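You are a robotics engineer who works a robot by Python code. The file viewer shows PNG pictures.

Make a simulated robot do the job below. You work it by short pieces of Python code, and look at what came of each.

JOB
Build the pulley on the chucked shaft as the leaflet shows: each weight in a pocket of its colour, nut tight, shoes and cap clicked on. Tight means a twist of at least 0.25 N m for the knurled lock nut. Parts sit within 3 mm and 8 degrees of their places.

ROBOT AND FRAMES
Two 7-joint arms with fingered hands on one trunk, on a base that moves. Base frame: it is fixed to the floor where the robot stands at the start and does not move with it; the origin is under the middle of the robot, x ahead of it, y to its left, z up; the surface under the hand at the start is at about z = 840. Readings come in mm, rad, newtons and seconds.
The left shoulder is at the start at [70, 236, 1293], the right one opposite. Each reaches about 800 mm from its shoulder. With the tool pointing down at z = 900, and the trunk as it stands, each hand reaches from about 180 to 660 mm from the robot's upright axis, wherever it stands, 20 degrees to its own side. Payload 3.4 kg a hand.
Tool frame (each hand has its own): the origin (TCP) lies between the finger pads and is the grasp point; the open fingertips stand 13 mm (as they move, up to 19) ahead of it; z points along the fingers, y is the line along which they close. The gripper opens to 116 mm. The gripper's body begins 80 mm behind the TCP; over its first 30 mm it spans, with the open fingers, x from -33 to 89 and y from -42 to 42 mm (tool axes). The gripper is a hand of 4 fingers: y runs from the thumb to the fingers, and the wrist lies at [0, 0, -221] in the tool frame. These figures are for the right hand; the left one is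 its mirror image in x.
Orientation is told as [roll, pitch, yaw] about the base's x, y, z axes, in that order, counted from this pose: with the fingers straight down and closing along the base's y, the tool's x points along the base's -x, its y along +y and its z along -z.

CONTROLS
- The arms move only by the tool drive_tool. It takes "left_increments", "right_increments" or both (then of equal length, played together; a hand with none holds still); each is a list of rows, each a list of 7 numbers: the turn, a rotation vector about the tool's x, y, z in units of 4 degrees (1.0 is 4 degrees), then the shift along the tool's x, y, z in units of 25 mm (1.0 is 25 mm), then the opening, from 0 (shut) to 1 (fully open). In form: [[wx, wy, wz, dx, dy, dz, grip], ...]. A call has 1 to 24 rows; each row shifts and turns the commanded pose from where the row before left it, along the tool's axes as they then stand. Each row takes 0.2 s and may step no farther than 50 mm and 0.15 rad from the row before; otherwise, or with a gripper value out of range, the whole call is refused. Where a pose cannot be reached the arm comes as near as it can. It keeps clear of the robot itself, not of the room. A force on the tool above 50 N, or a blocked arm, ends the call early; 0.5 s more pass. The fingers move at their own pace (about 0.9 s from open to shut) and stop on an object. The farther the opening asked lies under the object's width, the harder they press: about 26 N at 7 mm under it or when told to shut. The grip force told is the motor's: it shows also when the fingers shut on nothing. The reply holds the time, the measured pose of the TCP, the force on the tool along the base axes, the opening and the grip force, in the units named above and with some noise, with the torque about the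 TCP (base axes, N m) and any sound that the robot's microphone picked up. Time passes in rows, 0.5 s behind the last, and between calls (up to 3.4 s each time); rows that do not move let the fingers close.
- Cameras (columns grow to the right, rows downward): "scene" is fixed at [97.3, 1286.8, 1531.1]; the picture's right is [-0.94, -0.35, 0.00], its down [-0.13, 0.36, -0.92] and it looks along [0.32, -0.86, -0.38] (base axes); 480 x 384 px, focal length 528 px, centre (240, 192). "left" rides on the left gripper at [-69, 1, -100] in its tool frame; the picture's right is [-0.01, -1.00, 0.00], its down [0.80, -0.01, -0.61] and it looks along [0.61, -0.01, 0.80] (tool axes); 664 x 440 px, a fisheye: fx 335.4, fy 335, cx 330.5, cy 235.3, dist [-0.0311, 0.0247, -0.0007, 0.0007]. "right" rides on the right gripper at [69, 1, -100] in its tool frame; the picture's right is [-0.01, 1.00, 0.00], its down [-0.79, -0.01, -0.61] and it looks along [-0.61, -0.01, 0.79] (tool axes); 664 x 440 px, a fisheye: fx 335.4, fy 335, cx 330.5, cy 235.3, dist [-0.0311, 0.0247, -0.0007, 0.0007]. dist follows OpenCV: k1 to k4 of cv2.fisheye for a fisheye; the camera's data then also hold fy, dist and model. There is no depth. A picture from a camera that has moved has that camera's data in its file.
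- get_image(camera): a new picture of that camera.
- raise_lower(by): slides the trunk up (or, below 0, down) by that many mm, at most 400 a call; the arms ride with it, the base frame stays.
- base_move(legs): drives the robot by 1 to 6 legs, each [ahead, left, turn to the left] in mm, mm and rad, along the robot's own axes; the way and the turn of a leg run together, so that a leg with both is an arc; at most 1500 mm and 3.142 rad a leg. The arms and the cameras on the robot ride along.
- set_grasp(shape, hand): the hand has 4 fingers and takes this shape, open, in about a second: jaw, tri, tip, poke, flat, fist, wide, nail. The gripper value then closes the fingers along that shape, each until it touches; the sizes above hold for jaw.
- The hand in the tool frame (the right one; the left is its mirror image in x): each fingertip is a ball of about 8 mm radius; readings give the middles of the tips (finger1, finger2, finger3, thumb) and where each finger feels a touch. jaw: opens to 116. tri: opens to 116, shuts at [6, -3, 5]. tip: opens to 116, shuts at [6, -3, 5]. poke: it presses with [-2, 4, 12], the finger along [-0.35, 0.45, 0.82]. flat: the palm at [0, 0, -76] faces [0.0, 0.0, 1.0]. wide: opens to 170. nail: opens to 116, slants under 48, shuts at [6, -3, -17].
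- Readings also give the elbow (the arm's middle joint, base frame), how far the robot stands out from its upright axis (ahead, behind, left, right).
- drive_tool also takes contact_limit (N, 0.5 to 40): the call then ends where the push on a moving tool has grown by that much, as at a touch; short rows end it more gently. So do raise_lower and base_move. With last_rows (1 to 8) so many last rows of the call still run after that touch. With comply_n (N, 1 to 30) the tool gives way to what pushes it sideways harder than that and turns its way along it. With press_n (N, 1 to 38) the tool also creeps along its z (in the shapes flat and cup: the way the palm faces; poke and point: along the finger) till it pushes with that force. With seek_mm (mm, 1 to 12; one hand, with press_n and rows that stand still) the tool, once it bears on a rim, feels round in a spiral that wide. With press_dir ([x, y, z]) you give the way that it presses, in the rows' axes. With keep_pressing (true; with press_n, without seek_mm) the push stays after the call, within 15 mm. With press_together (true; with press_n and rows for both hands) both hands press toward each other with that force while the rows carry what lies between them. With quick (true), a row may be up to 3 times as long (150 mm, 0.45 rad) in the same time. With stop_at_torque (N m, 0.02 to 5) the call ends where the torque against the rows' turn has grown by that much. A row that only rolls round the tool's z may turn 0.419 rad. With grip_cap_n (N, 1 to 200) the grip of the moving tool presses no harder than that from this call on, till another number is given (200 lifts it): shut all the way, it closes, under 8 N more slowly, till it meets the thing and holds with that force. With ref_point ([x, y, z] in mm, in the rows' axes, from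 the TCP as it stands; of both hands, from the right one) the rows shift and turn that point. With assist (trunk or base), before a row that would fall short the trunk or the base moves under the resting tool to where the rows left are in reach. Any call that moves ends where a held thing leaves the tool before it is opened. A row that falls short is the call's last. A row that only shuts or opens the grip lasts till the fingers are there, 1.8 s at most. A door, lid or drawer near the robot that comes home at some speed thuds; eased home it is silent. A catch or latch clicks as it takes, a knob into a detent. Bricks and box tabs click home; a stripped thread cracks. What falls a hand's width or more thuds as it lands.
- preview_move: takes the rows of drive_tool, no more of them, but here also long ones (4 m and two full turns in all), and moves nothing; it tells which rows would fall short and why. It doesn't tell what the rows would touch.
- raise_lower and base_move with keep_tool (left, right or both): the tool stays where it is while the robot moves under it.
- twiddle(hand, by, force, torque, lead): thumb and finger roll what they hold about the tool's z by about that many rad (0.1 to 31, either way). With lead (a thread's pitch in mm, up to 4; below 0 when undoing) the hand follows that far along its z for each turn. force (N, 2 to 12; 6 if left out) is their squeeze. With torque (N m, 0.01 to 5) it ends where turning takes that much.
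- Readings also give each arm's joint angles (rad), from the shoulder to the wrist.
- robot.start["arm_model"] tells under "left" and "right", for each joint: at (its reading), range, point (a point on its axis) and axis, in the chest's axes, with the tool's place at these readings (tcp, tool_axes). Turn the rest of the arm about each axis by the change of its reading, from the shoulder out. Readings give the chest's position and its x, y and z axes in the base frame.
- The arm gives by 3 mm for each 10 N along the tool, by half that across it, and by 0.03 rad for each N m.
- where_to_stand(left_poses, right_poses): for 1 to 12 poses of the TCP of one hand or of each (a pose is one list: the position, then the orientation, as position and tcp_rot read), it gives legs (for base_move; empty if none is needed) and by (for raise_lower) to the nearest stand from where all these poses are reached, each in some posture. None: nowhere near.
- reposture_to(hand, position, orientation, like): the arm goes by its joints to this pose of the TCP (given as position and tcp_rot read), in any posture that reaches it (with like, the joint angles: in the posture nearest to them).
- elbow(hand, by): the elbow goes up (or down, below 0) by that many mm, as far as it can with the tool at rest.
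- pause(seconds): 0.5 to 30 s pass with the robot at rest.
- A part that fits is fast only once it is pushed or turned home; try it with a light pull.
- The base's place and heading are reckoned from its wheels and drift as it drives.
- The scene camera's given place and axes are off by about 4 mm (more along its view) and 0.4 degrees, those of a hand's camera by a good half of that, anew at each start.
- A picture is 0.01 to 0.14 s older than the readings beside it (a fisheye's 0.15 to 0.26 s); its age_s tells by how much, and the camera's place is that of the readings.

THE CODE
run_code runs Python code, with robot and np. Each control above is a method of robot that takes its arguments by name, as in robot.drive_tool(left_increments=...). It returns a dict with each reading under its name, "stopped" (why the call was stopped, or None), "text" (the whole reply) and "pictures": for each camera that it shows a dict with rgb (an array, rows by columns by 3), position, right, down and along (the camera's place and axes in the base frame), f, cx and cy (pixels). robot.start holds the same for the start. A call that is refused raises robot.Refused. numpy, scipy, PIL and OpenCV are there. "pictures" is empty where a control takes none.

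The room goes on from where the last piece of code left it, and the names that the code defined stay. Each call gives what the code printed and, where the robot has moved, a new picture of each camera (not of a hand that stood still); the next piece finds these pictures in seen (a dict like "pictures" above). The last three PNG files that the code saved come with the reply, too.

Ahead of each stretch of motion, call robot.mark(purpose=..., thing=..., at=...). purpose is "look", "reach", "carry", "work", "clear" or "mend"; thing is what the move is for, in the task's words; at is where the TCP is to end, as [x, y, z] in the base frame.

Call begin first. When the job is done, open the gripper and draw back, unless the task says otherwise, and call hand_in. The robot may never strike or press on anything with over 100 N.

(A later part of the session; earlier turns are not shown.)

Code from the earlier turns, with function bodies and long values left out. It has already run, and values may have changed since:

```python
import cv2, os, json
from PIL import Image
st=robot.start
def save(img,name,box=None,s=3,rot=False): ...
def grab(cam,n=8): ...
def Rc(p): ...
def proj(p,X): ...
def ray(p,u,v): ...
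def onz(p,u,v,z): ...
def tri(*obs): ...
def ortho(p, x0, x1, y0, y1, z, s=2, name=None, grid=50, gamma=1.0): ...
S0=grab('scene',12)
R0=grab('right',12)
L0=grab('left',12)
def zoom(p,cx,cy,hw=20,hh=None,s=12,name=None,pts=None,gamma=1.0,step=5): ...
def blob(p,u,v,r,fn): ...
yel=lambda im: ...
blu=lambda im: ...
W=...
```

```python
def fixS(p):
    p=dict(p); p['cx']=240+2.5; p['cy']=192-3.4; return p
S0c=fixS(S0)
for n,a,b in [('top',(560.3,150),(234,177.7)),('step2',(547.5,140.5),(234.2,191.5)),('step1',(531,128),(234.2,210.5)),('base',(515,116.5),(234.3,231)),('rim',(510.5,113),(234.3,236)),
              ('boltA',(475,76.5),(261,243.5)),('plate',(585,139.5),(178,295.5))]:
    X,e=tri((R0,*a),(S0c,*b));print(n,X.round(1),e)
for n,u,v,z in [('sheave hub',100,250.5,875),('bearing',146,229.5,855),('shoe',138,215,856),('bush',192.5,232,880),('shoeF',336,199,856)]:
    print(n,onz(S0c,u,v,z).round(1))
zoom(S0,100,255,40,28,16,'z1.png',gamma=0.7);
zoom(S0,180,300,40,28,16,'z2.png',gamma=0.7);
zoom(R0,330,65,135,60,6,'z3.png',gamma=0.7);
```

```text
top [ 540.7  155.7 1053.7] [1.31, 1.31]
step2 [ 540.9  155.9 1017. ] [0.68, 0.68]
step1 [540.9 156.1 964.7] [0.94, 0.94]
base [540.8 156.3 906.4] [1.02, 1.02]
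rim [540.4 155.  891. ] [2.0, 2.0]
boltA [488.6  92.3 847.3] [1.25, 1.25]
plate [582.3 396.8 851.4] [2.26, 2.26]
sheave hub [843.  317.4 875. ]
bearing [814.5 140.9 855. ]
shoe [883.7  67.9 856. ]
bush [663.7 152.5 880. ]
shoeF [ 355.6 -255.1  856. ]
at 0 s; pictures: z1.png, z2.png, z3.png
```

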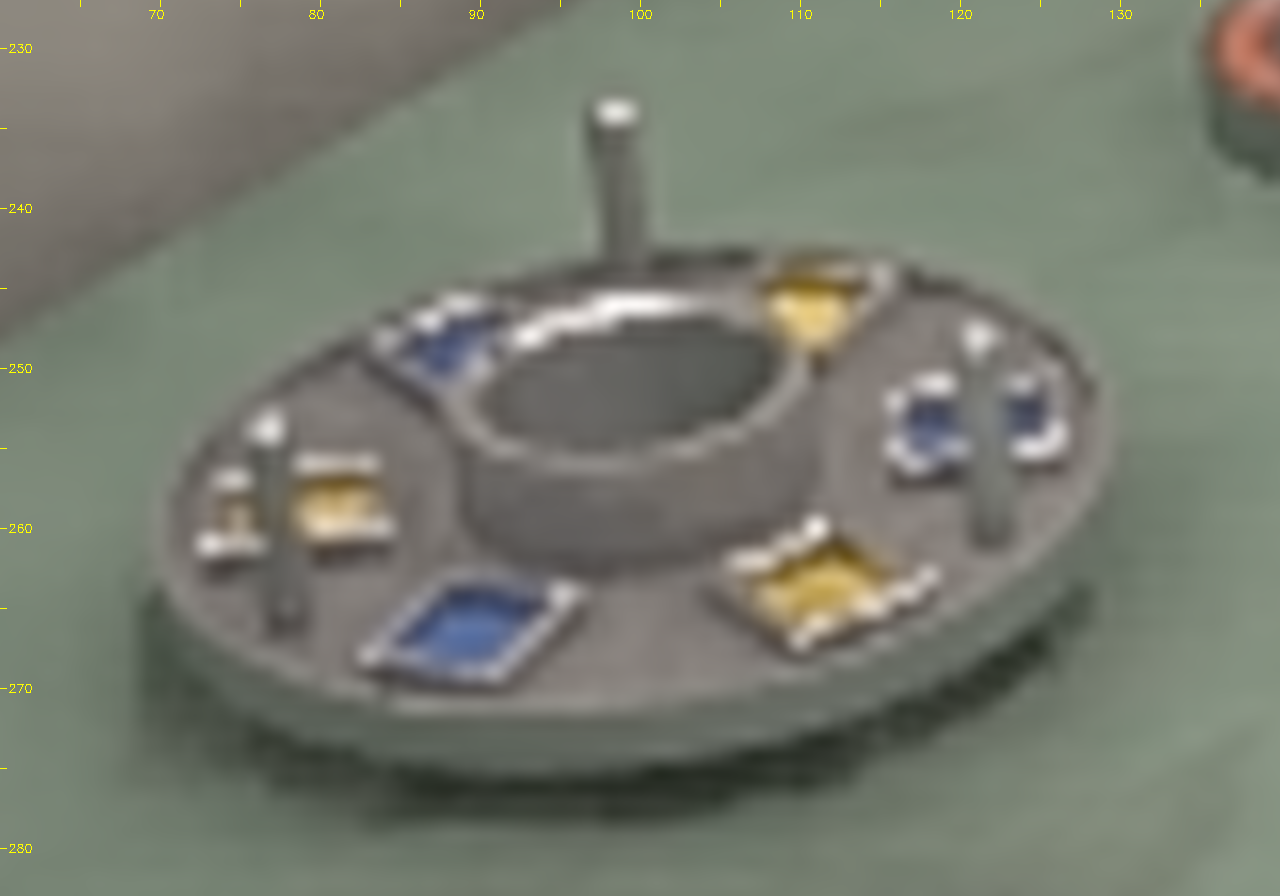

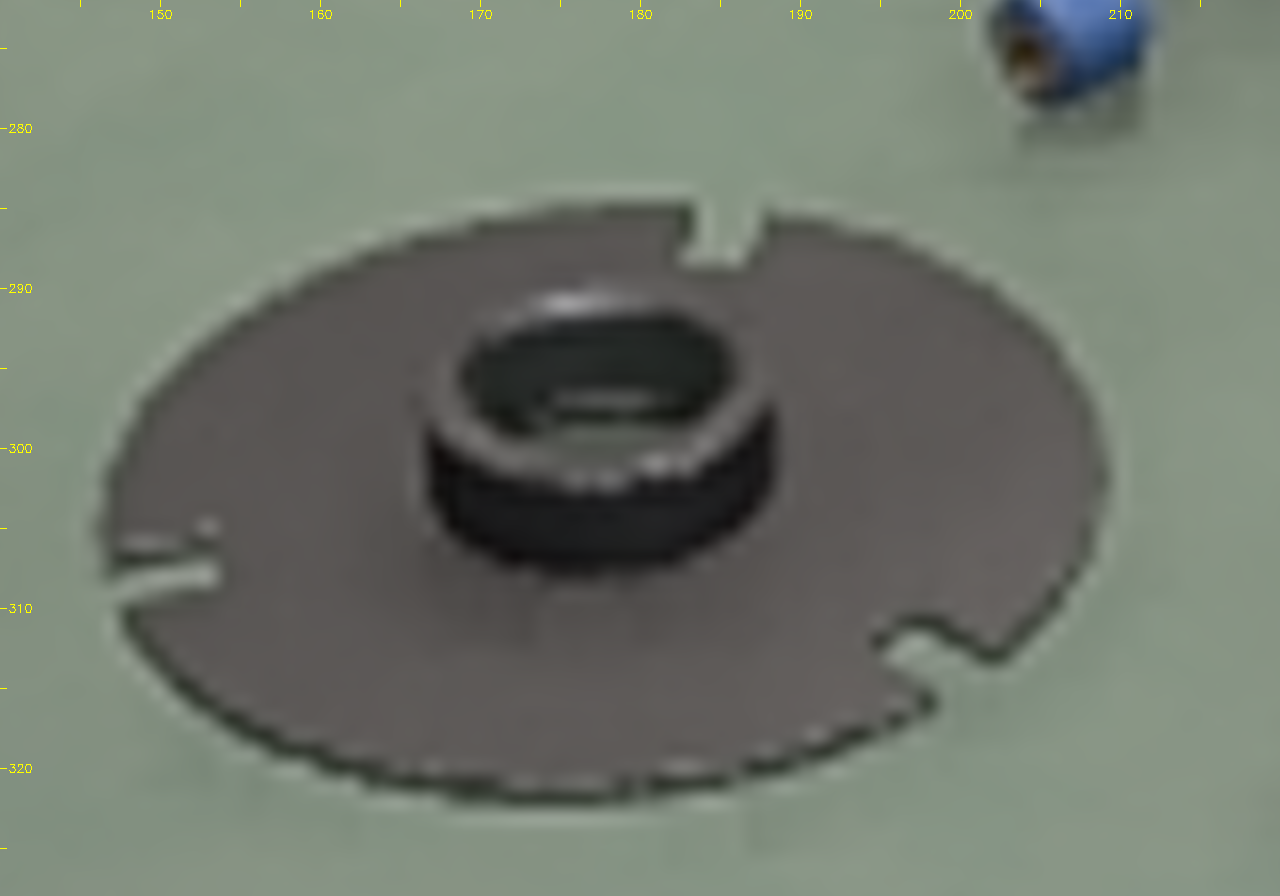

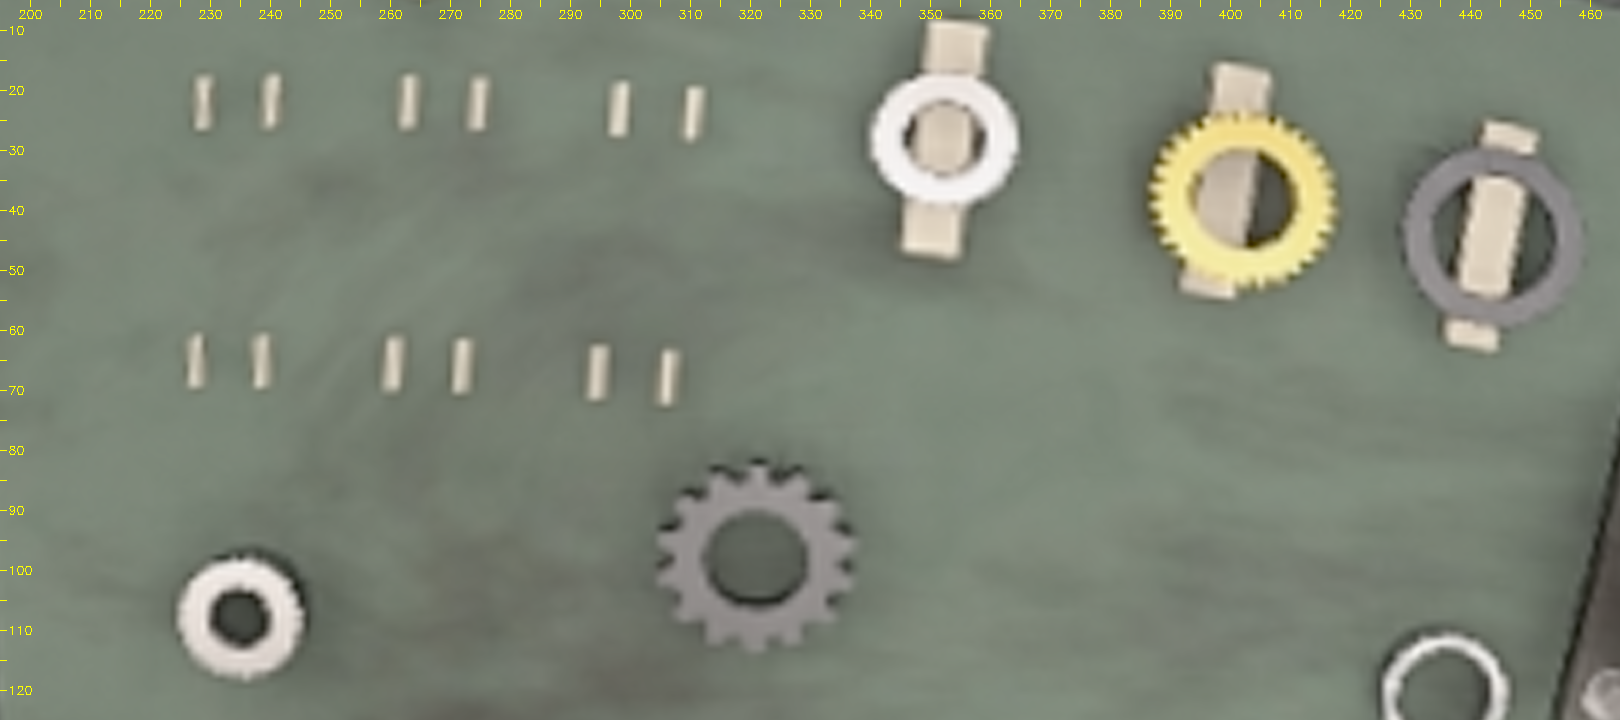

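```python
zoom(S0,350,150,90,70,8,'z1.png',gamma=0.8,step=10);
zoom(R0,130,160,130,160,4,'z2.png',gamma=0.8,step=10);
zoom(S0,170,205,50,40,12,'z3.png',gamma=0.8);
for n,a,b in [('leaf TR',(206,292),(230.5,104.5)),('leaf BR',(238,135),(269,182.5)),('leaf BL',(452.5,155.5),(208,230.5))]:
    X,e=tri((R0,*a),(S0c,*b));print(n,X.round(1),e)
print('leaf stand corner',onz(S0c,153,219.5,842).round(0),'table back',onz(S0c,0,283,840).round(0),onz(S0c,176,182,840).round(0))
for z in (150,250,350): print('base front',z,onz(L0,390,68,z).round(0),onz(L0,333,100,z).round(0),onz(L0,449,100,z).round(0))
print('table edge',onz(L0,58,48,840).round(0),onz(L0,300,37,840).round(0),onz(L0,609,117,840).round(0))
```

```text
leaf TR [ 754.8 -358.5 1103.8] [0.38, 0.38]
leaf BR [ 607.6 -343.2  844. ] [0.58, 0.58]
leaf BL [653.4  70.6 845.8] [2.3, 2.3]
leaf stand corner [842.  54. 842.] table back [1014.  483.  840.] [ 917. -243.  840.]
base front 150 [227.   6. 150.] [ 89. 217. 150.] [ 118. -243.  150.]
base front 250 [241.  23. 250.] [115. 218. 250.] [ 141. -206.  250.]
base front 350 [256.  41. 350.] [140. 219. 350.] [ 165. -169.  350.]
table edge [443. 785. 840.] [379. 279. 840.] [ 307. -398.  840.]
at 0 s; pictures: z1.png, z2.png, z3.png
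```

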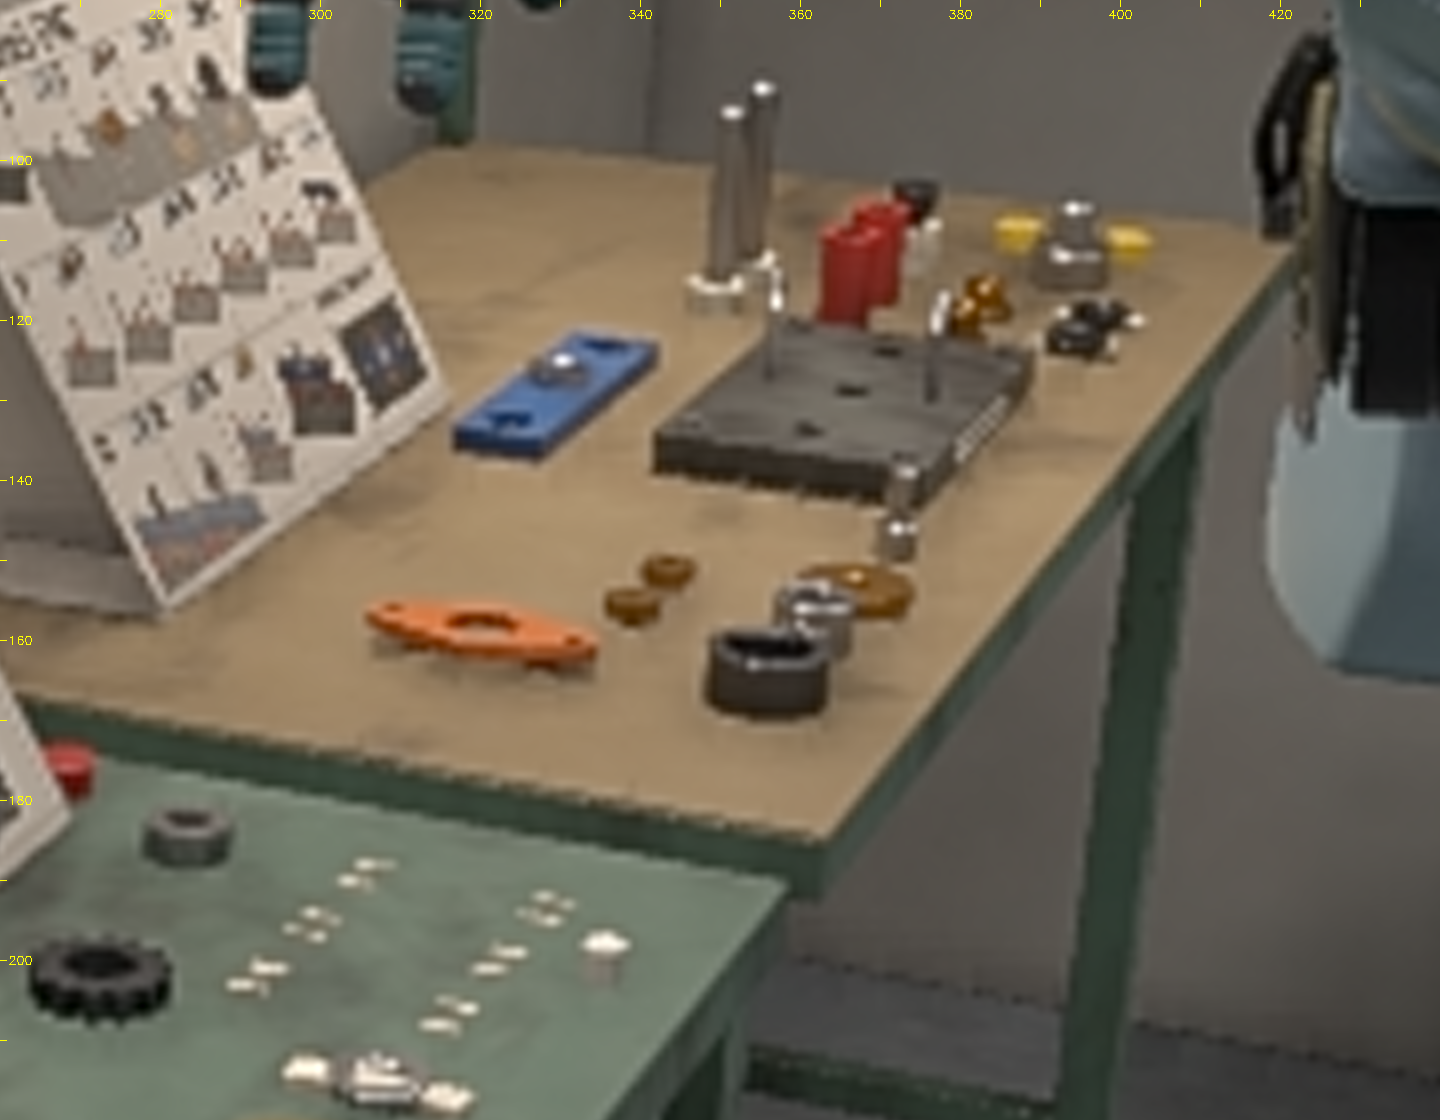

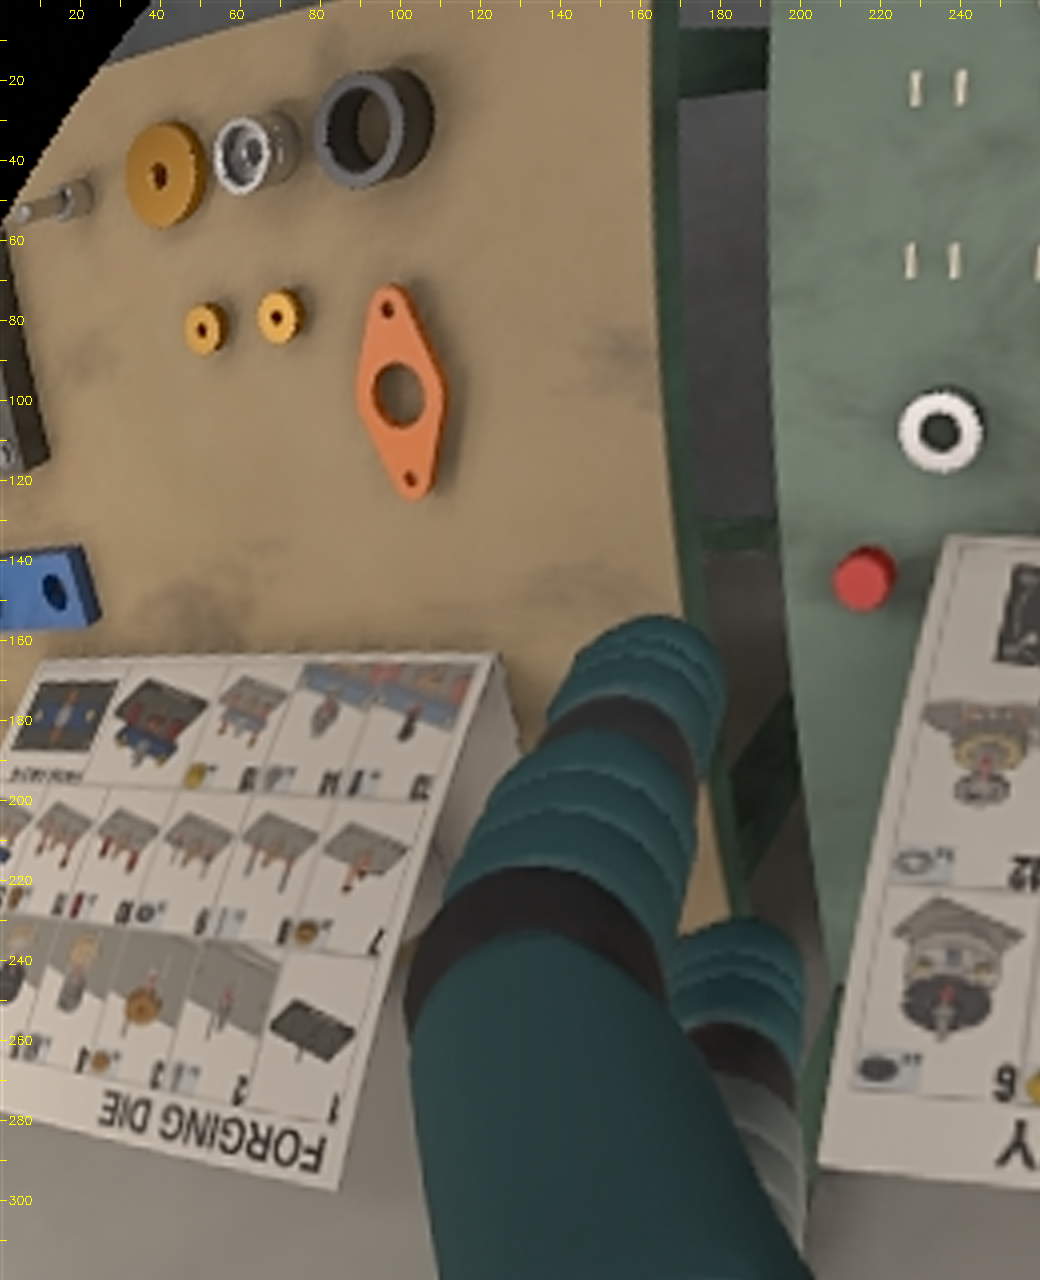

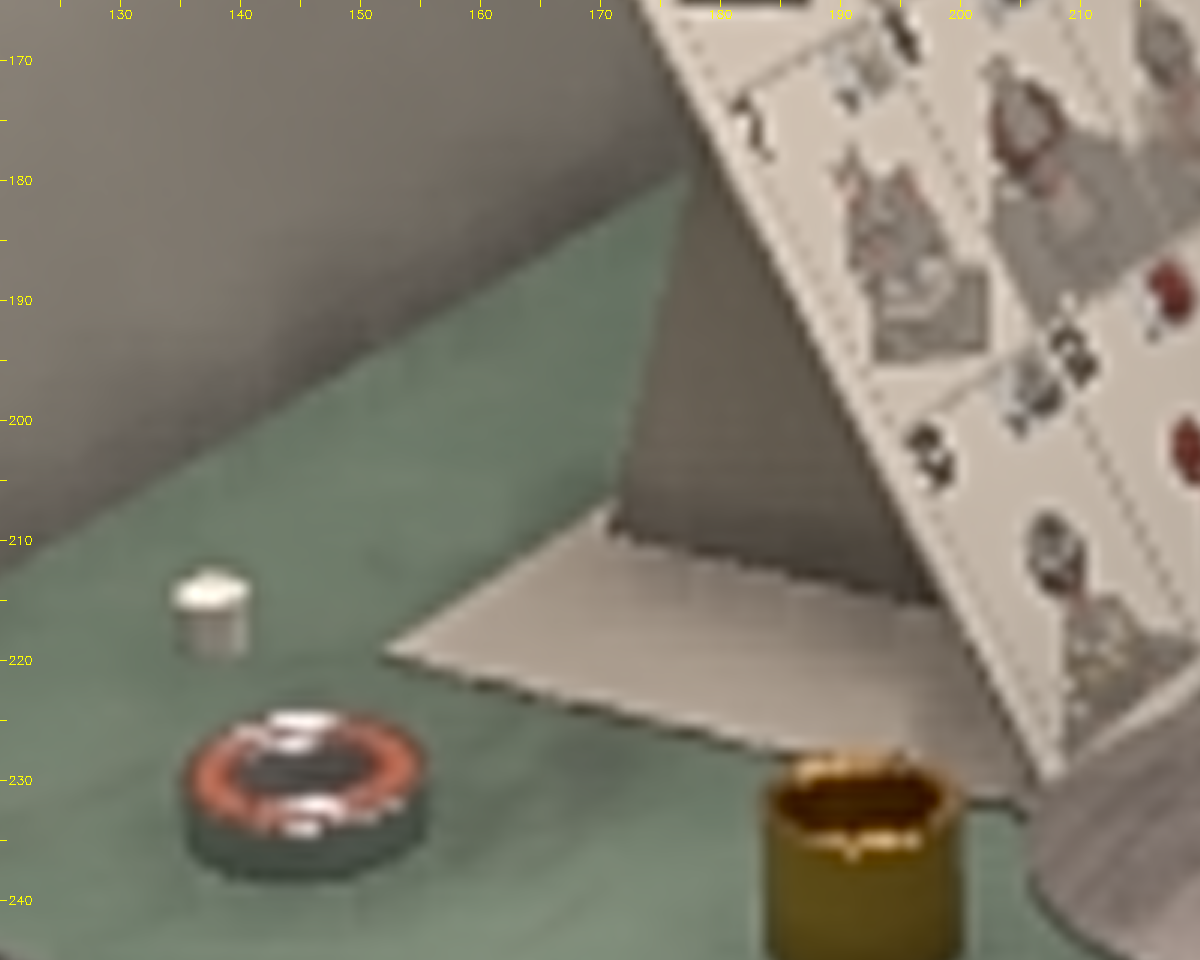

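```python
from scipy.spatial.transform import Rotation as Rot, Slerp
from scipy.optimize import least_squares
RB=np.diag([-1.,1,-1])
def rpy2R(r): return Rot.from_euler('xyz',r).as_matrix()@RB
def R2rpy(R): return Rot.from_matrix(R@RB).as_euler('xyz')
AM=st['arm_model']
def fk(h,q):
    m=AM[h]; R=np.eye(3); t=np.zeros(3); pts=[]
    for i in range(7):
        a=np.array(m['axis'][i]); a/=np.linalg.norm(a); p=np.array(m['point'][i])
        pts.append(R@p+t)
        Ri=Rot.from_rotvec(a*(q[i]-m['at'][i])).as_matrix()
        t=R@(p-Ri@p)+t; R=R@Ri
    return R@np.array(m['tcp'])+t, R@np.array(m['tool_axes']).T, np.array(pts)
for h in ('left','right'):
    p,R,pts=fk(h,AM[h]['at']); print(h,p,np.linalg.norm(pts[3]-pts[1]),np.linalg.norm(pts[5]-pts[3]))
    q=list(AM[h]['at']);q[3]=0.035; print('max',np.linalg.norm(fk(h,q)[2][5]-pts[1]))
for u,v in [(421,148),(428,163),(470,167),(427,105)]:
    d=ray(S0c,u,v); 
    print((u,v),[(S0c['position']+d*(yy-S0c['position'][1])/d[1]).round(0) for yy in (150,0)])
for u,v,z in [(363,147,250),(410,148,250),(398,300,1050),(440,287,1050)]: print(u,v,onz(L0,u,v,z).round(0))
# sheave
for z in (885,888,892):
    c=onz(S0c,99.3,250.8,z); print(z,c.round(1),[(np.round(np.degrees(np.arctan2(*(onz(S0c,u,v,z+16)-c)[[1,0]]))),np.round(np.linalg.norm((onz(S0c,u,v,z+16)-c)[:2]),1)) for u,v in [(98.5,234),(76.8,253.7),(121.2,248)]])
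def circ(c,r,z=None,n=60):
    a=np.linspace(0,2*np.pi,n,endpoint=False); z=c[2] if z is None else z
    return np.stack([c[0]+r*np.cos(a),c[1]+r*np.sin(a),np.full(n,z)],-1)
c=onz(S0c,99.3,250.8,888)
zoom(S0,100,255,40,28,16,'z1.png',gamma=0.7,pts=proj(S0c,np.vstack([circ(c,28),circ(c,23),circ(c,28,867),circ(c,70,867,120),circ(c,70,855,120)])));
c=onz(S0c,191.8,231.8,880);print('bush',c)
zoom(S0,175,232,45,22,16,'z2.png',gamma=0.7,pts=proj(S0c,np.vstack([circ(c,22),circ(c,17.5),circ(c,22,840)])));
for n,a,b in [('thrust',(443.8,44.3),(452.3,16.8)),('gold',(402,38.3),(492.5,26.7)),('wash',(352.3,28),(529.8,43.2)),('nut',(235,108),(619.3,7))]:
    X,e=tri((R0,*a),(L0,*b));print(n,X.round(1),e)
ortho(R0,380,480,-170,80,850,6,'z3.png',grid=10);
```

```text
left [336.7 227.3  29.6] 274.9498499726813 304.7712912989017
max 577.7806380580188
right [ 465.4 -170.7   37.7] 275.04381469140515 304.8922760582826
max 578.0107253114005
(421, 148) [array([ 115.,  150., 1179.]), array([ 118.,    0., 1132.])]
(428, 163) [array([  97.,  150., 1147.]), array([  97.,    0., 1096.])]
(470, 167) [array([  14.,  150., 1149.]), array([   3.,    0., 1098.])]
(427, 105) [array([ 115.,  150., 1272.]), array([ 118.,    0., 1238.])]
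363 147 [-67. 103. 250.]
410 148 [-64. -78. 250.]
398 300 [ -10.  111. 1050.]
440 287 [  20.   42. 1050.]
885 [832.4 334.  885. ] [(np.float64(-55.0), np.float64(61.1)), (np.float64(66.0), np.float64(59.5)), (np.float64(-173.0), np.float64(60.7))]
888 [829.  338.4 888. ] [(np.float64(-55.0), np.float64(60.7)), (np.float64(66.0), np.float64(59.3)), (np.float64(-174.0), np.float64(60.4))]
892 [824.4 344.3 892. ] [(np.float64(-55.0), np.float64(60.1)), (np.float64(66.0), np.float64(59.0)), (np.float64(-174.0), np.float64(60.2))]
bush [665.96030804 152.14630013 880.        ]
thrust [433.8  26.3 847.1] [1.16, 1.16]
gold [430.  -48.9 850.7] [1.35, 1.35]
wash [ 415.9 -131.9  848.3] [1.25, 1.25]
nut [ 550.6 -339.4  853.6] [1.16, 1.16]
at 0 s; pictures: z1.png, z2.png, z3.png
```

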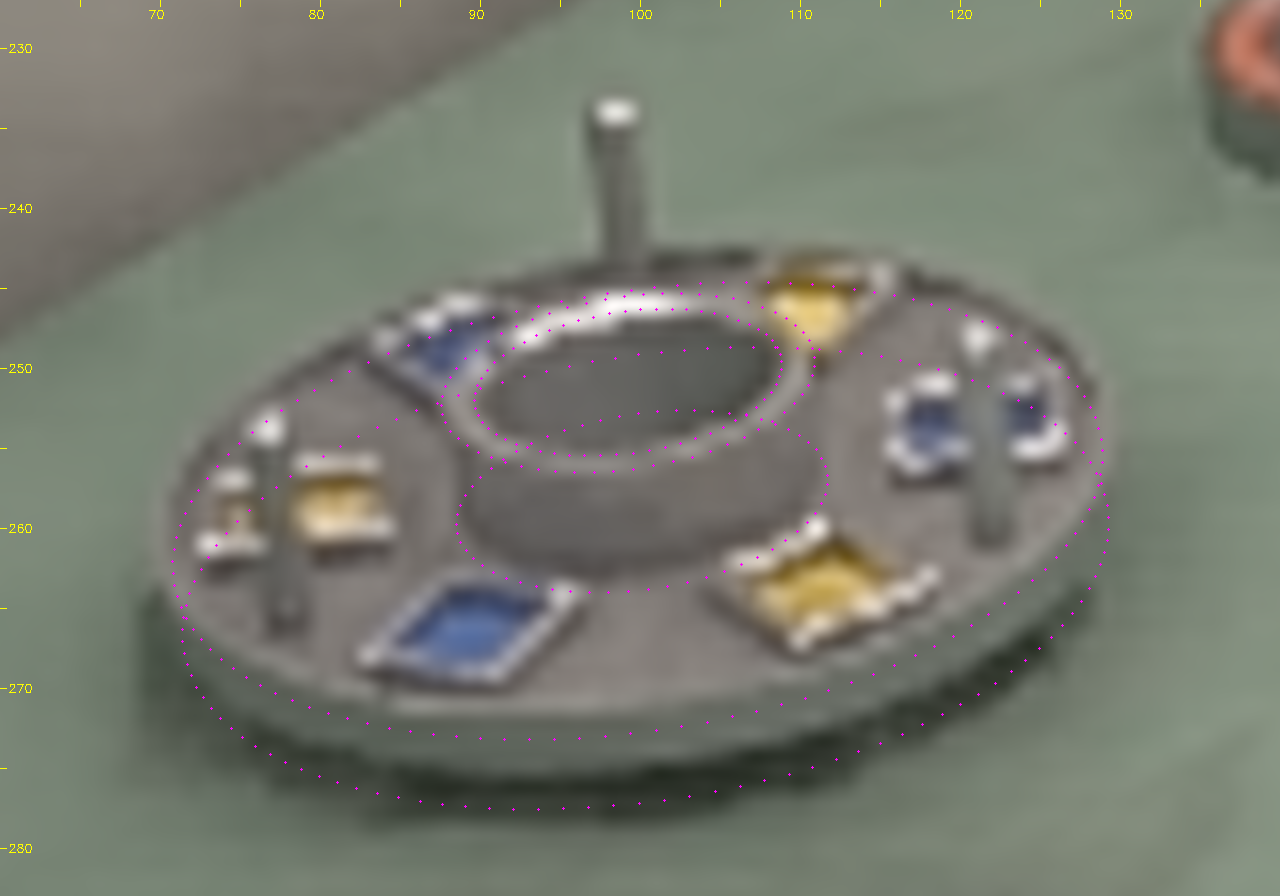

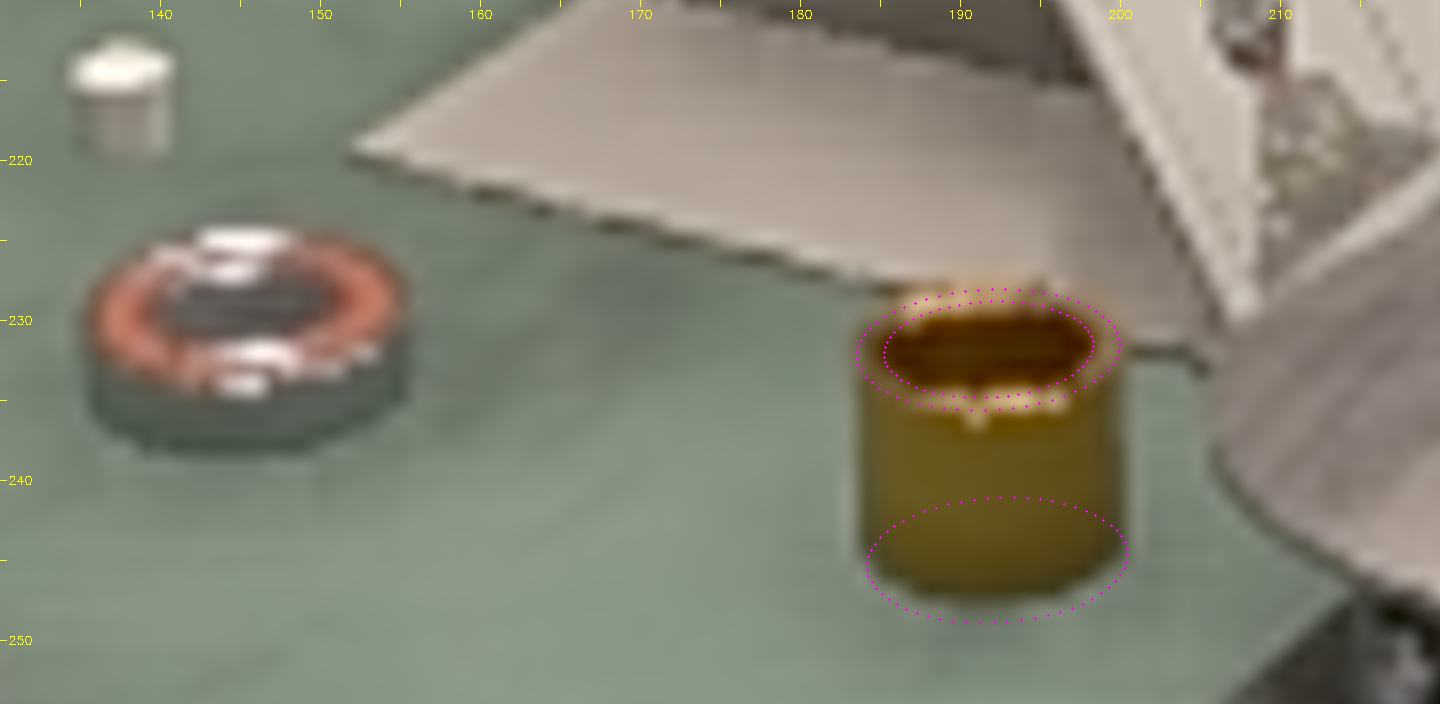

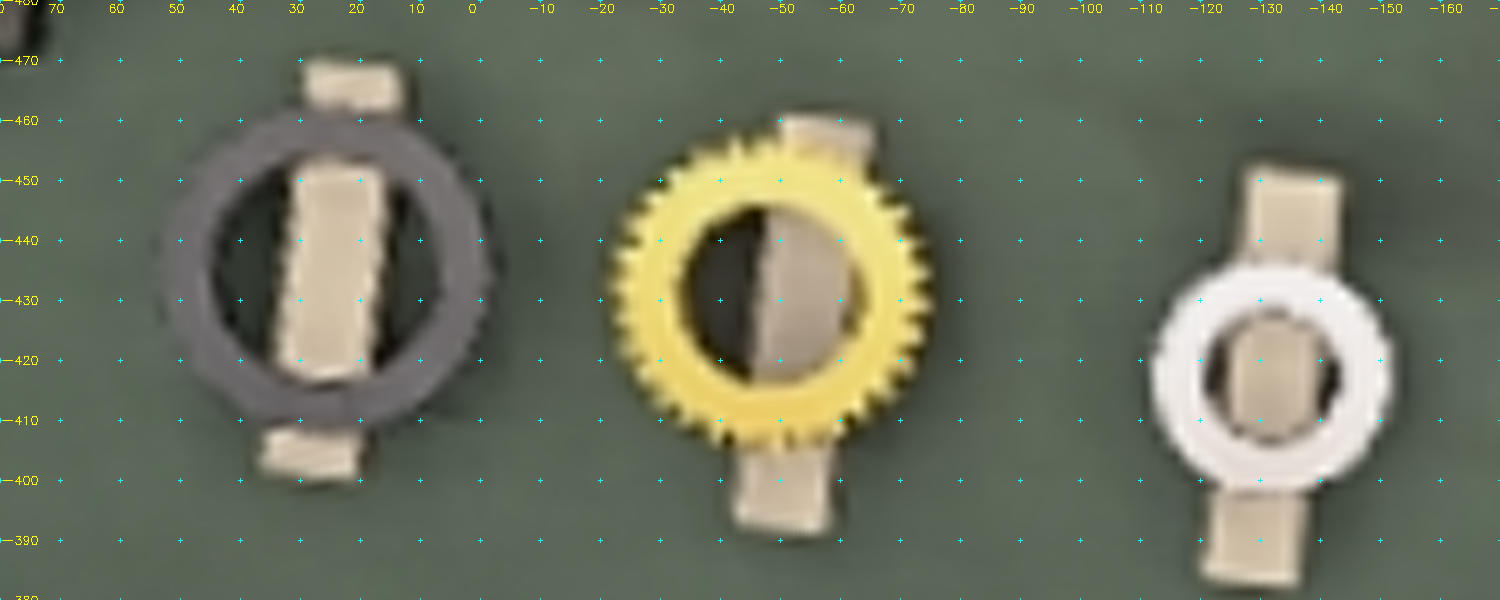

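```python
D=np.radians
ST={'r':dict(st)}
GR={'left':1.0,'right':1.0}
def upd(r):
    ST['r']={**ST['r'],**{k:v for k,v in r.items() if k!='pictures'}}; return r
def cur(h):
    r=ST['r']; return np.array(r[h+'_position'],float), rpy2R(r[h+'_tcp_rot'])
def ori(h,az,tilt=0):
    # az: direction in which the hand camera looks (deg); tilt: fingers lean that way
    R=Rot.from_euler('z',D(az)).as_matrix()@Rot.from_euler('y',-D(tilt)).as_matrix()
    return R@RB if h=='right' else R@Rot.from_euler('z',np.pi).as_matrix()@RB
def pose(h,c,az,tilt=0,loc=(0,0,5)):
    R=ori(h,az,tilt); return np.array(c,float)-R@np.array(loc,float),R
def rows_from(p,R,pts):
    rows=[]
    for (p2,R2,g) in pts:
        w=Rot.from_matrix(R.T@R2).as_rotvec()/D(4); d=R.T@(p2-p)/25
        rows.append([*map(float,w),*map(float,d),float(np.clip(g,0,1))]); p,R=p2,R2
    return rows
def path(h,way,step=40,astep=0.13,n=None,ease=True,blend=40,start=None):
    # way: list of (p,R,grip); corners are rounded, speed eased
    p0,R0_=start if start is not None else cur(h)
    W=[(p0,R0_,GR[h])]+[(np.array(w[0],float),w[1],(w[2] if len(w)>2 else None)) for w in way]
    for i in range(1,len(W)):
        if W[i][2] is None: W[i]=(W[i][0],W[i][1],W[i-1][2])
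    seg=[max(np.linalg.norm(W[i+1][0]-W[i][0])/step,Rot.from_matrix(W[i][1].T@W[i+1][1]).magnitude()/astep,1e-3) for i in range(len(W)-1)]
    cs=np.r_[0,np.cumsum(seg)]; T=cs[-1]
    P=np.array([w[0] for w in W]); sl=Slerp(cs,Rot.from_matrix([w[1] for w in W])); G=[w[2] for w in W]
    if n is None: n=int(np.ceil(T+(1.5 if ease else 0)))
    n=max(n,1)
    v=np.ones(n)
    if ease and n>=4: v[0]=0.55; v[-1]=0.3; v[-2]=0.7
    s=np.cumsum(v)/v.sum()*T
    out=[]
    for si in s:
        b=min(blend/step,si,T-si); ss=np.linspace(si-b,si+b,21)
        p=np.array([np.interp(ss,cs,P[:,k]).mean() for k in range(3)])
        out.append((p,sl(min(si,T)).as_matrix(),float(np.interp(si,cs,G))))
    return out
def show(r,hs=('left','right')):
    for h in hs:
        print(h,'pos',r[h+'_position'],'rot',r[h+'_tcp_rot'],'F',r[h+'_wrist_force'],'M',r[h+'_moment'],'w',r[h+'_width'],'gf',r[h+'_grasp_force'])
        print('   tips',r[h+'_fingertips'],'q',r[h+'_joint angles'],'elbow',r[h+'_elbow'])
    known=('position','tcp_rot','wrist_force','moment','width','grasp_force','shape','fingertips','joint angles','elbow')
    print('   ',{k:v for k,v in r.items() if k not in('pictures','text','chest axes','stands out') and not any(k==hh+'_'+x for hh in('left','right') for x in known)})
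def run(plans,quiet=False,**kw):
    n=max(len(v) for v in plans.values()); rows={}
    for h,pts in plans.items():
        pts=list(pts)+[pts[-1]]*(n-len(pts)); rows[h]=rows_from(*cur(h),pts)
    k=int(np.ceil(n/24)); m=int(np.ceil(n/k))
    for i in range(0,n,m):
        r=upd(robot.drive_tool(**{h+'_increments':v[i:i+m] for h,v in rows.items()},**kw))
        for h in rows: GR[h]=rows[h][i:i+m][-1][6]
        if r['stopped']: break
    if not quiet: show(r,tuple(plans))
    return r
def prev(plans):
    rows={h:rows_from(*cur(h),pts) for h,pts in plans.items()}
    r=robot.preview_move(**{h+'_increments':v for h,v in rows.items()}); print(r['text']); return r
SH=np.array([540.8,156.0])
a=pose('right',(434,26,905),30,36,(6,0,5)); b=pose('right',(434,26,848),30,36,(6,0,5))
c=pose('right',(470,70,1085),35,36,(6,0,5)); d=pose('right',(*SH,1075),40,36,(6,0,5)); e=pose('right',(*SH,910),40,36,(6,0,5))
prev({'right':[(*x,1) for x in (a,b,c,d,e)]})
robot.mark(purpose='reach',thing='thrust washer',at=list(b[0]))
r=upd(robot.set_grasp(shape='tip',hand='right')); show(r,('right',))
```

```text
every row is in reach
right fingertips at the last pose, as now bent (base frame): [[488.0, 201.0, 903.0], [512.0, 221.0, 926.0], [597.0, 120.0, 926.0], [573.0, 100.0, 903.0]]
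right pos [472.1, -171.7, 1328.6] rot [-0.001, 0.002, -0.001] F [1.1, -0.1, 0.1] M [0.01, 0.02, 0.0] w 115.6 gf 0.0
   tips [[18.9, 66.1, 5.2], [-18.3, 66.1, 5.4], [-19.4, -65.5, 5.5], [19.2, -65.8, 4.7]] q [2.072, 0.599, -1.463, 1.395, 1.943, -2.012, -0.665] elbow [280.4, -366.3, 1410.7]
    {'stopped': None, 'clock': 0.9, 'trunk travel left (down, up)': [-800.0, 140.0], 'robot x, y, heading': [0.5, -1.8, 0.002], 'chest position': [3.0, 0.5, 1293.5]}
at 1 s; pictures: scene
```

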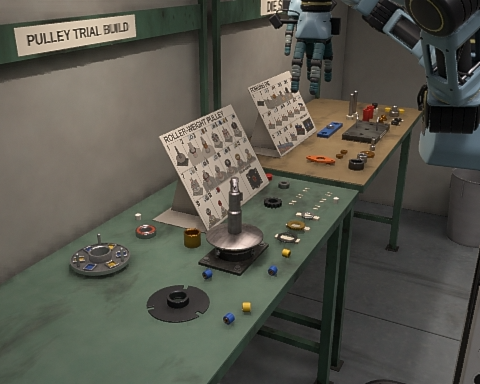

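```python
a=pose('right',(434,26,895),30,36,(6,0,5))
robot.mark(purpose='reach',thing='thrust washer',at=list(b[0]))
r=run({'right':path('right',[(*a,0.6)],step=45)})
print('target',a[0].round(1),R2rpy(a[1]).round(3))
print(r['text'])
R1=grab('right',6)
save(R1['rgb'],'z1.png',None,2)
```

```text
right pos [434.3, 30.6, 904.2] rot [0.005, -0.63, 0.523] F [0.4, -0.2, 0.3] M [-0.01, 0.01, 0.01] w 69.3 gf 0.0
   tips [[18.7, 42.1, 5.1], [-19.2, 42.3, 4.4], [-19.5, -42.4, 4.6], [19.0, -42.6, 5.0]] q [1.337, 0.361, -2.039, 1.904, 0.447, -0.991, -0.056] elbow [324.1, -309.1, 1219.2]
    {'stopped': None, 'clock': 4.2, "right joints allow a turn about the tool's z of": [4.538, -3.665], 'trunk travel left (down, up)': [-800.0, 140.0], 'robot x, y, heading': [0.5, -1.8, 0.002], 'chest position': [2.8, 1.3, 1292.7]}
target [435.7  27.  902.6] [ 0.    -0.628  0.524]
clock: 4.2
left_position: [342.5, 228.3, 1319.6]
left_tcp_rot: [-0.001, 0.0, -0.001]
left_wrist_force: [-0.1, -0.1, -0.2]
left_moment: [0.01, 0.01, 0.0]
left_width: 115.8
left_grasp_force: 0.1
left_shape: jaw
left_fingertips: [[-19.3, 66.5, 4.8], [19.4, 66.2, 4.6], [19.6, -65.7, 5.3], [-18.7, -66.6, 5.3]]
left_joint angles: [-0.063, 2.358, 0.654, 1.967, -0.642, 1.648, -0.833]
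left_elbow: [106.4, 416.3, 1497.1]
right_position: [434.3, 30.6, 904.2]
right_tcp_rot: [0.005, -0.63, 0.523]
right_wrist_force: [0.4, -0.2, 0.3]
right_moment: [-0.01, 0.01, 0.01]
right_width: 69.3
right_grasp_force: 0.0
right_shape: tip
right_fingertips: [[18.7, 42.1, 5.1], [-19.2, 42.3, 4.4], [-19.5, -42.4, 4.6], [19.0, -42.6, 5.0]]
right_joint angles: [1.337, 0.361, -2.039, 1.904, 0.447, -0.991, -0.056]
right_elbow: [324.1, -309.1, 1219.2]
right joints allow a turn about the tool's z of: [4.538, -3.665]
trunk travel left (down, up): [-800.0, 140.0]
robot x, y, heading: [0.5, -1.8, 0.002]
stands out: [484.0, 263.0, 495.0, 374.0]
chest position: [2.8, 1.3, 1292.7]
chest axes: [[1.0, 0.0, -0.0022], [0.0, 1.0, -0.0007], [0.0022, 0.0007, 1.0]]
at 4 s; pictures: scene, right, z1.png
```

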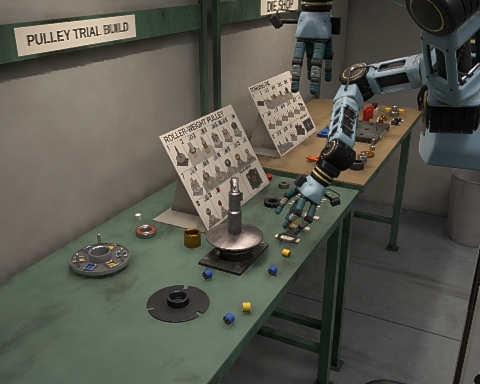

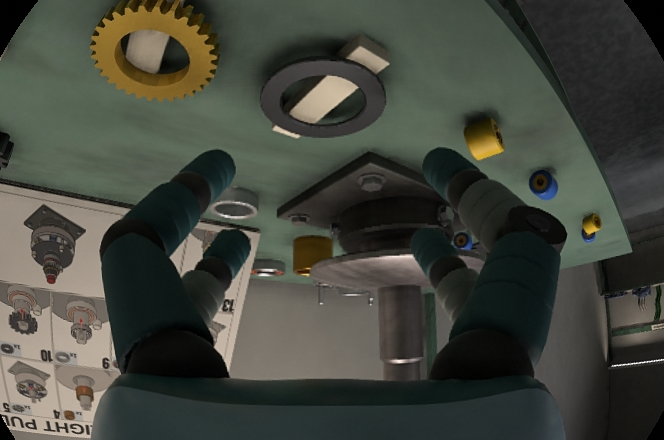

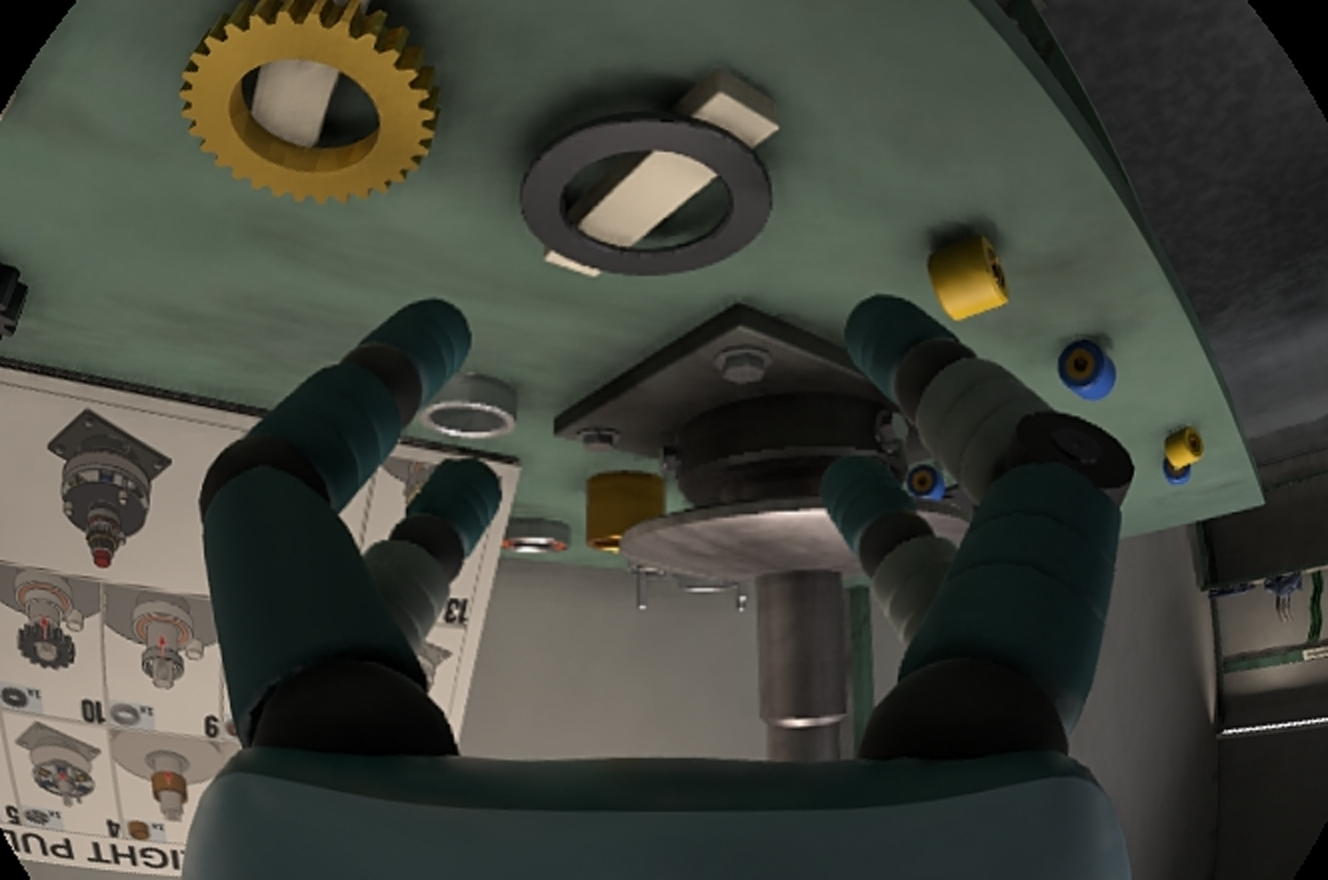

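```python
r=robot.get_image(camera='right'); print(r.keys(), r['text']); print(r['pictures']['right']['position'],R1['position'],seen['right']['position'])
R1=grab('right',6); print(R1['position'])
from scipy.ndimage import map_coordinates, gaussian_filter
def edges(p,c,r,z=None,n=72,w=3.0,sign=0,amask=None,chan=None,minc=6):
    # sub-pixel radial edges of a level circle; returns pixel points
    z=c[2] if z is None else z
    im=p.get('f32',p['rgb']).astype(float)
    out=[]
    for a in np.linspace(0,2*np.pi,n,endpoint=False):
        if amask is not None and not amask(np.degrees(a)): continue
        rs=np.linspace(r-w,r+w,41)
        uv=proj(p,np.stack([c[0]+rs*np.cos(a),c[1]+rs*np.sin(a),np.full(41,z)],-1))
        if uv.min()<1 or uv[:,0].max()>im.shape[1]-2 or uv[:,1].max()>im.shape[0]-2: continue
        v=np.stack([map_coordinates(im[...,k],[uv[:,1],uv[:,0]],order=1) for k in range(3)],-1)
        if chan is not None: v=(v@np.array(chan,float))[:,None]
        g=gaussian_filter(np.gradient(v,axis=0),(2,0))
        m=np.linalg.norm(g,axis=1) if sign==0 else sign*g.sum(1)
        i=int(np.argmax(m[2:-2]))+2
        if m[i]*10<minc or i in(2,38): continue
        out.append(uv[i])
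    return np.array(out)
def fitc(p,uv,z,r=None):
    X=np.array([onz(p,u,v,z)[:2] for u,v in uv]); c0=X.mean(0)
    f=lambda q:np.hypot(*(X-q[:2]).T)-(q[2] if r is None else r)
    s=least_squares(f,[*c0,r or np.hypot(*(X-c0).T).mean()],loss='cauchy',f_scale=0.3)
    return s.x.round(2),np.median(abs(s.fun)).round(2),len(X)
def fitc3(obs,c0,r0):
    def f(q):
        return np.concatenate([np.hypot(*(np.array([onz(p,u,v,q[2])[:2] for u,v in uv])-q[:2]).T)-q[3] for p,uv in obs])
    s=least_squares(f,[*c0,r0],loss='cauchy',f_scale=0.3); return s.x.round(2),np.median(abs(s.fun)).round(2)
zoom(R1,325,90,80,60,8,'z1.png',gamma=0.7,pts=proj(R1,np.vstack([circ((434,26,848),27),circ((434,26,848),19)])),step=10);
```

```text
dict_keys(['stopped', 'text', 'taken', 'pictures']) taken
[333.7 -27.3 943.3] [333.7 -27.3 943.3] [333.7 -27.3 943.3]
[333.7 -27.3 943.3]
at 4 s; pictures: z1.png
```

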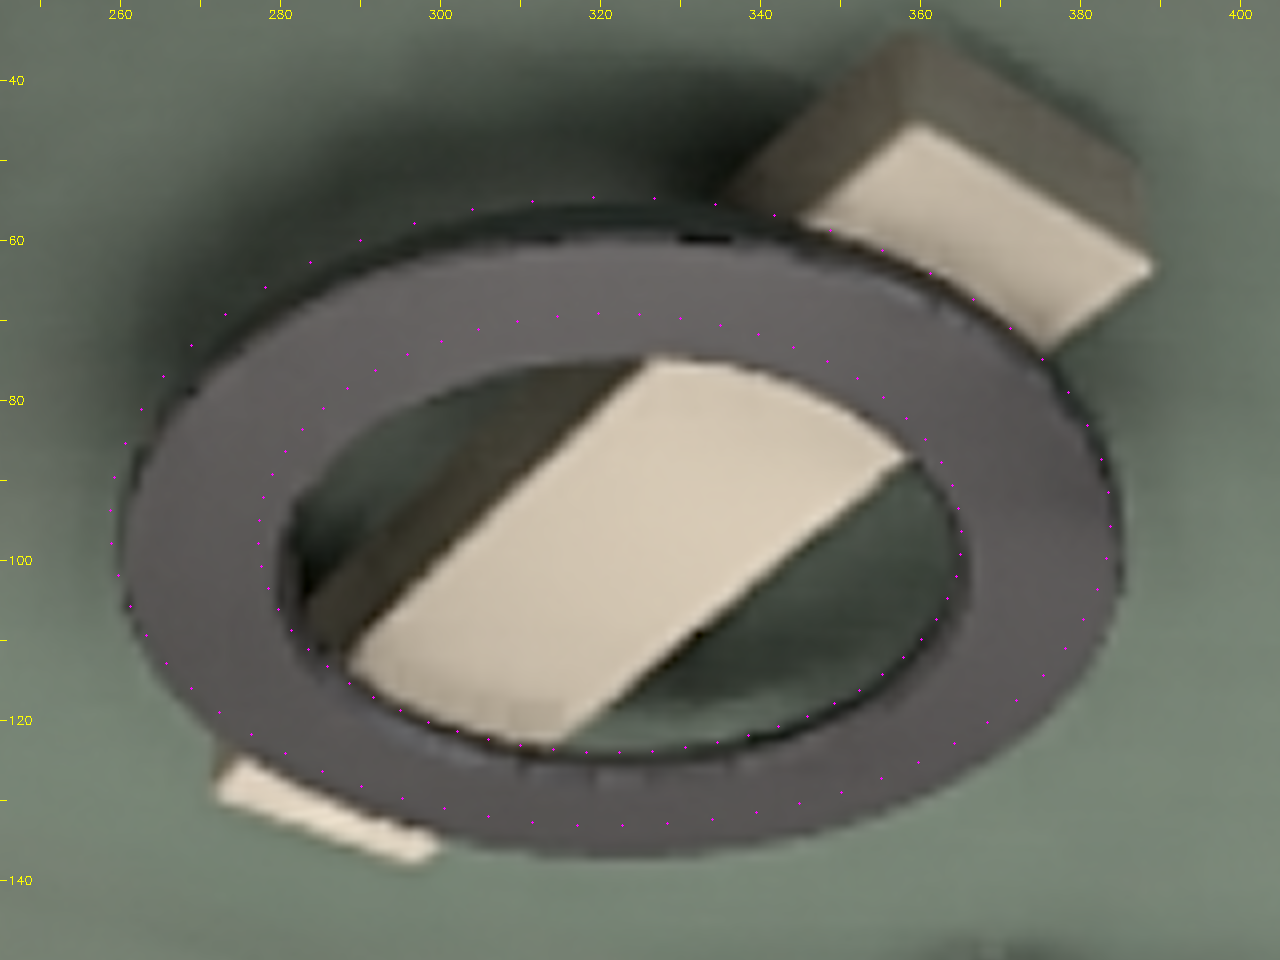

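```python
r=upd(robot.pause(seconds=0.5)); show(r,('right',))
R1=grab('right',6)
def camtool(h,p,pp,R):
    return R.T@(p['position']-pp), Rc(p)@R
for h,p,(pp,R) in [('right',R0,(np.array(st['right_position']),rpy2R(st['right_tcp_rot']))),('right',R1,cur('right')),('left',L0,(np.array(st['left_position']),rpy2R(st['left_tcp_rot']))),('left',grab('left',1),cur('left'))]:
    t,M=camtool(h,p,pp,R); print(h,t.round(2),M.round(4).tolist())
def sphere_outline(p,C,r=8,n=40):
    d=C-p['position']; L=np.linalg.norm(d); d=d/L; u=np.cross(d,[0.3,0.5,0.8]);u/=np.linalg.norm(u); v=np.cross(d,u)
    a=np.linspace(0,2*np.pi,n,endpoint=False); k=r*np.sqrt(1-(r/L)**2)
    return proj(p,C-d*r*r/L+k*(np.outer(np.cos(a),u)+np.outer(np.sin(a),v)))
pp,R=cur('right')
pts=np.vstack([sphere_outline(R1,pp+R@np.array(t)) for t in r['right_fingertips']])
A=zoom(R1,220,205,50,70,7,pts=pts,gamma=0.6,step=10);B=zoom(R1,440,205,50,70,7,pts=pts,gamma=0.6,step=10)
Image.fromarray(np.hstack([A,B])).save('z1.png')
```

```text
right pos [434.5, 30.5, 904.2] rot [0.003, -0.63, 0.52] F [-0.4, -0.2, -1.1] M [0.01, 0.01, 0.01] w 69.3 gf 0.1
   tips [[18.7, 42.1, 5.1], [-19.2, 42.3, 4.4], [-19.5, -42.4, 4.6], [19.0, -42.6, 5.0]] q [1.337, 0.361, -2.039, 1.904, 0.447, -0.991, -0.056] elbow [324.1, -309.1, 1219.2]
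    {'stopped': None, 'clock': 4.8, 'left_mean force': [0.0, 0.12, 0.38], 'right_mean force': [-0.3, 0.16, 0.16], 'trunk travel left (down, up)': [-800.0, 140.0], 'robot x, y, heading': [0.5, -1.8, 0.002], 'chest position': [2.8, 1.2, 1292.7]}
right [  70.6     3.33 -100.3 ] [[-0.0091, 1.0, -0.0001], [-0.7951, -0.0073, -0.6064], [-0.6064, -0.0054, 0.7952]]
right [ 7.0820e+01  9.0000e-02 -1.0003e+02] [[-0.0069, 1.0, -0.0014], [-0.7956, -0.0063, -0.6058], [-0.6059, -0.0031, 0.7956]]
left [ -69.6     0.97 -100.9 ] [[-0.0097, -1.0, 0.0003], [0.7934, -0.0079, -0.6086], [0.6085, -0.0057, 0.7935]]
left [ -68.5     0.37 -102.3 ] [[-0.0111, -1.0, -0.0028], [0.7936, -0.0072, -0.6085], [0.6084, -0.009, 0.7936]]
at 5 s; pictures: scene, z1.png
```

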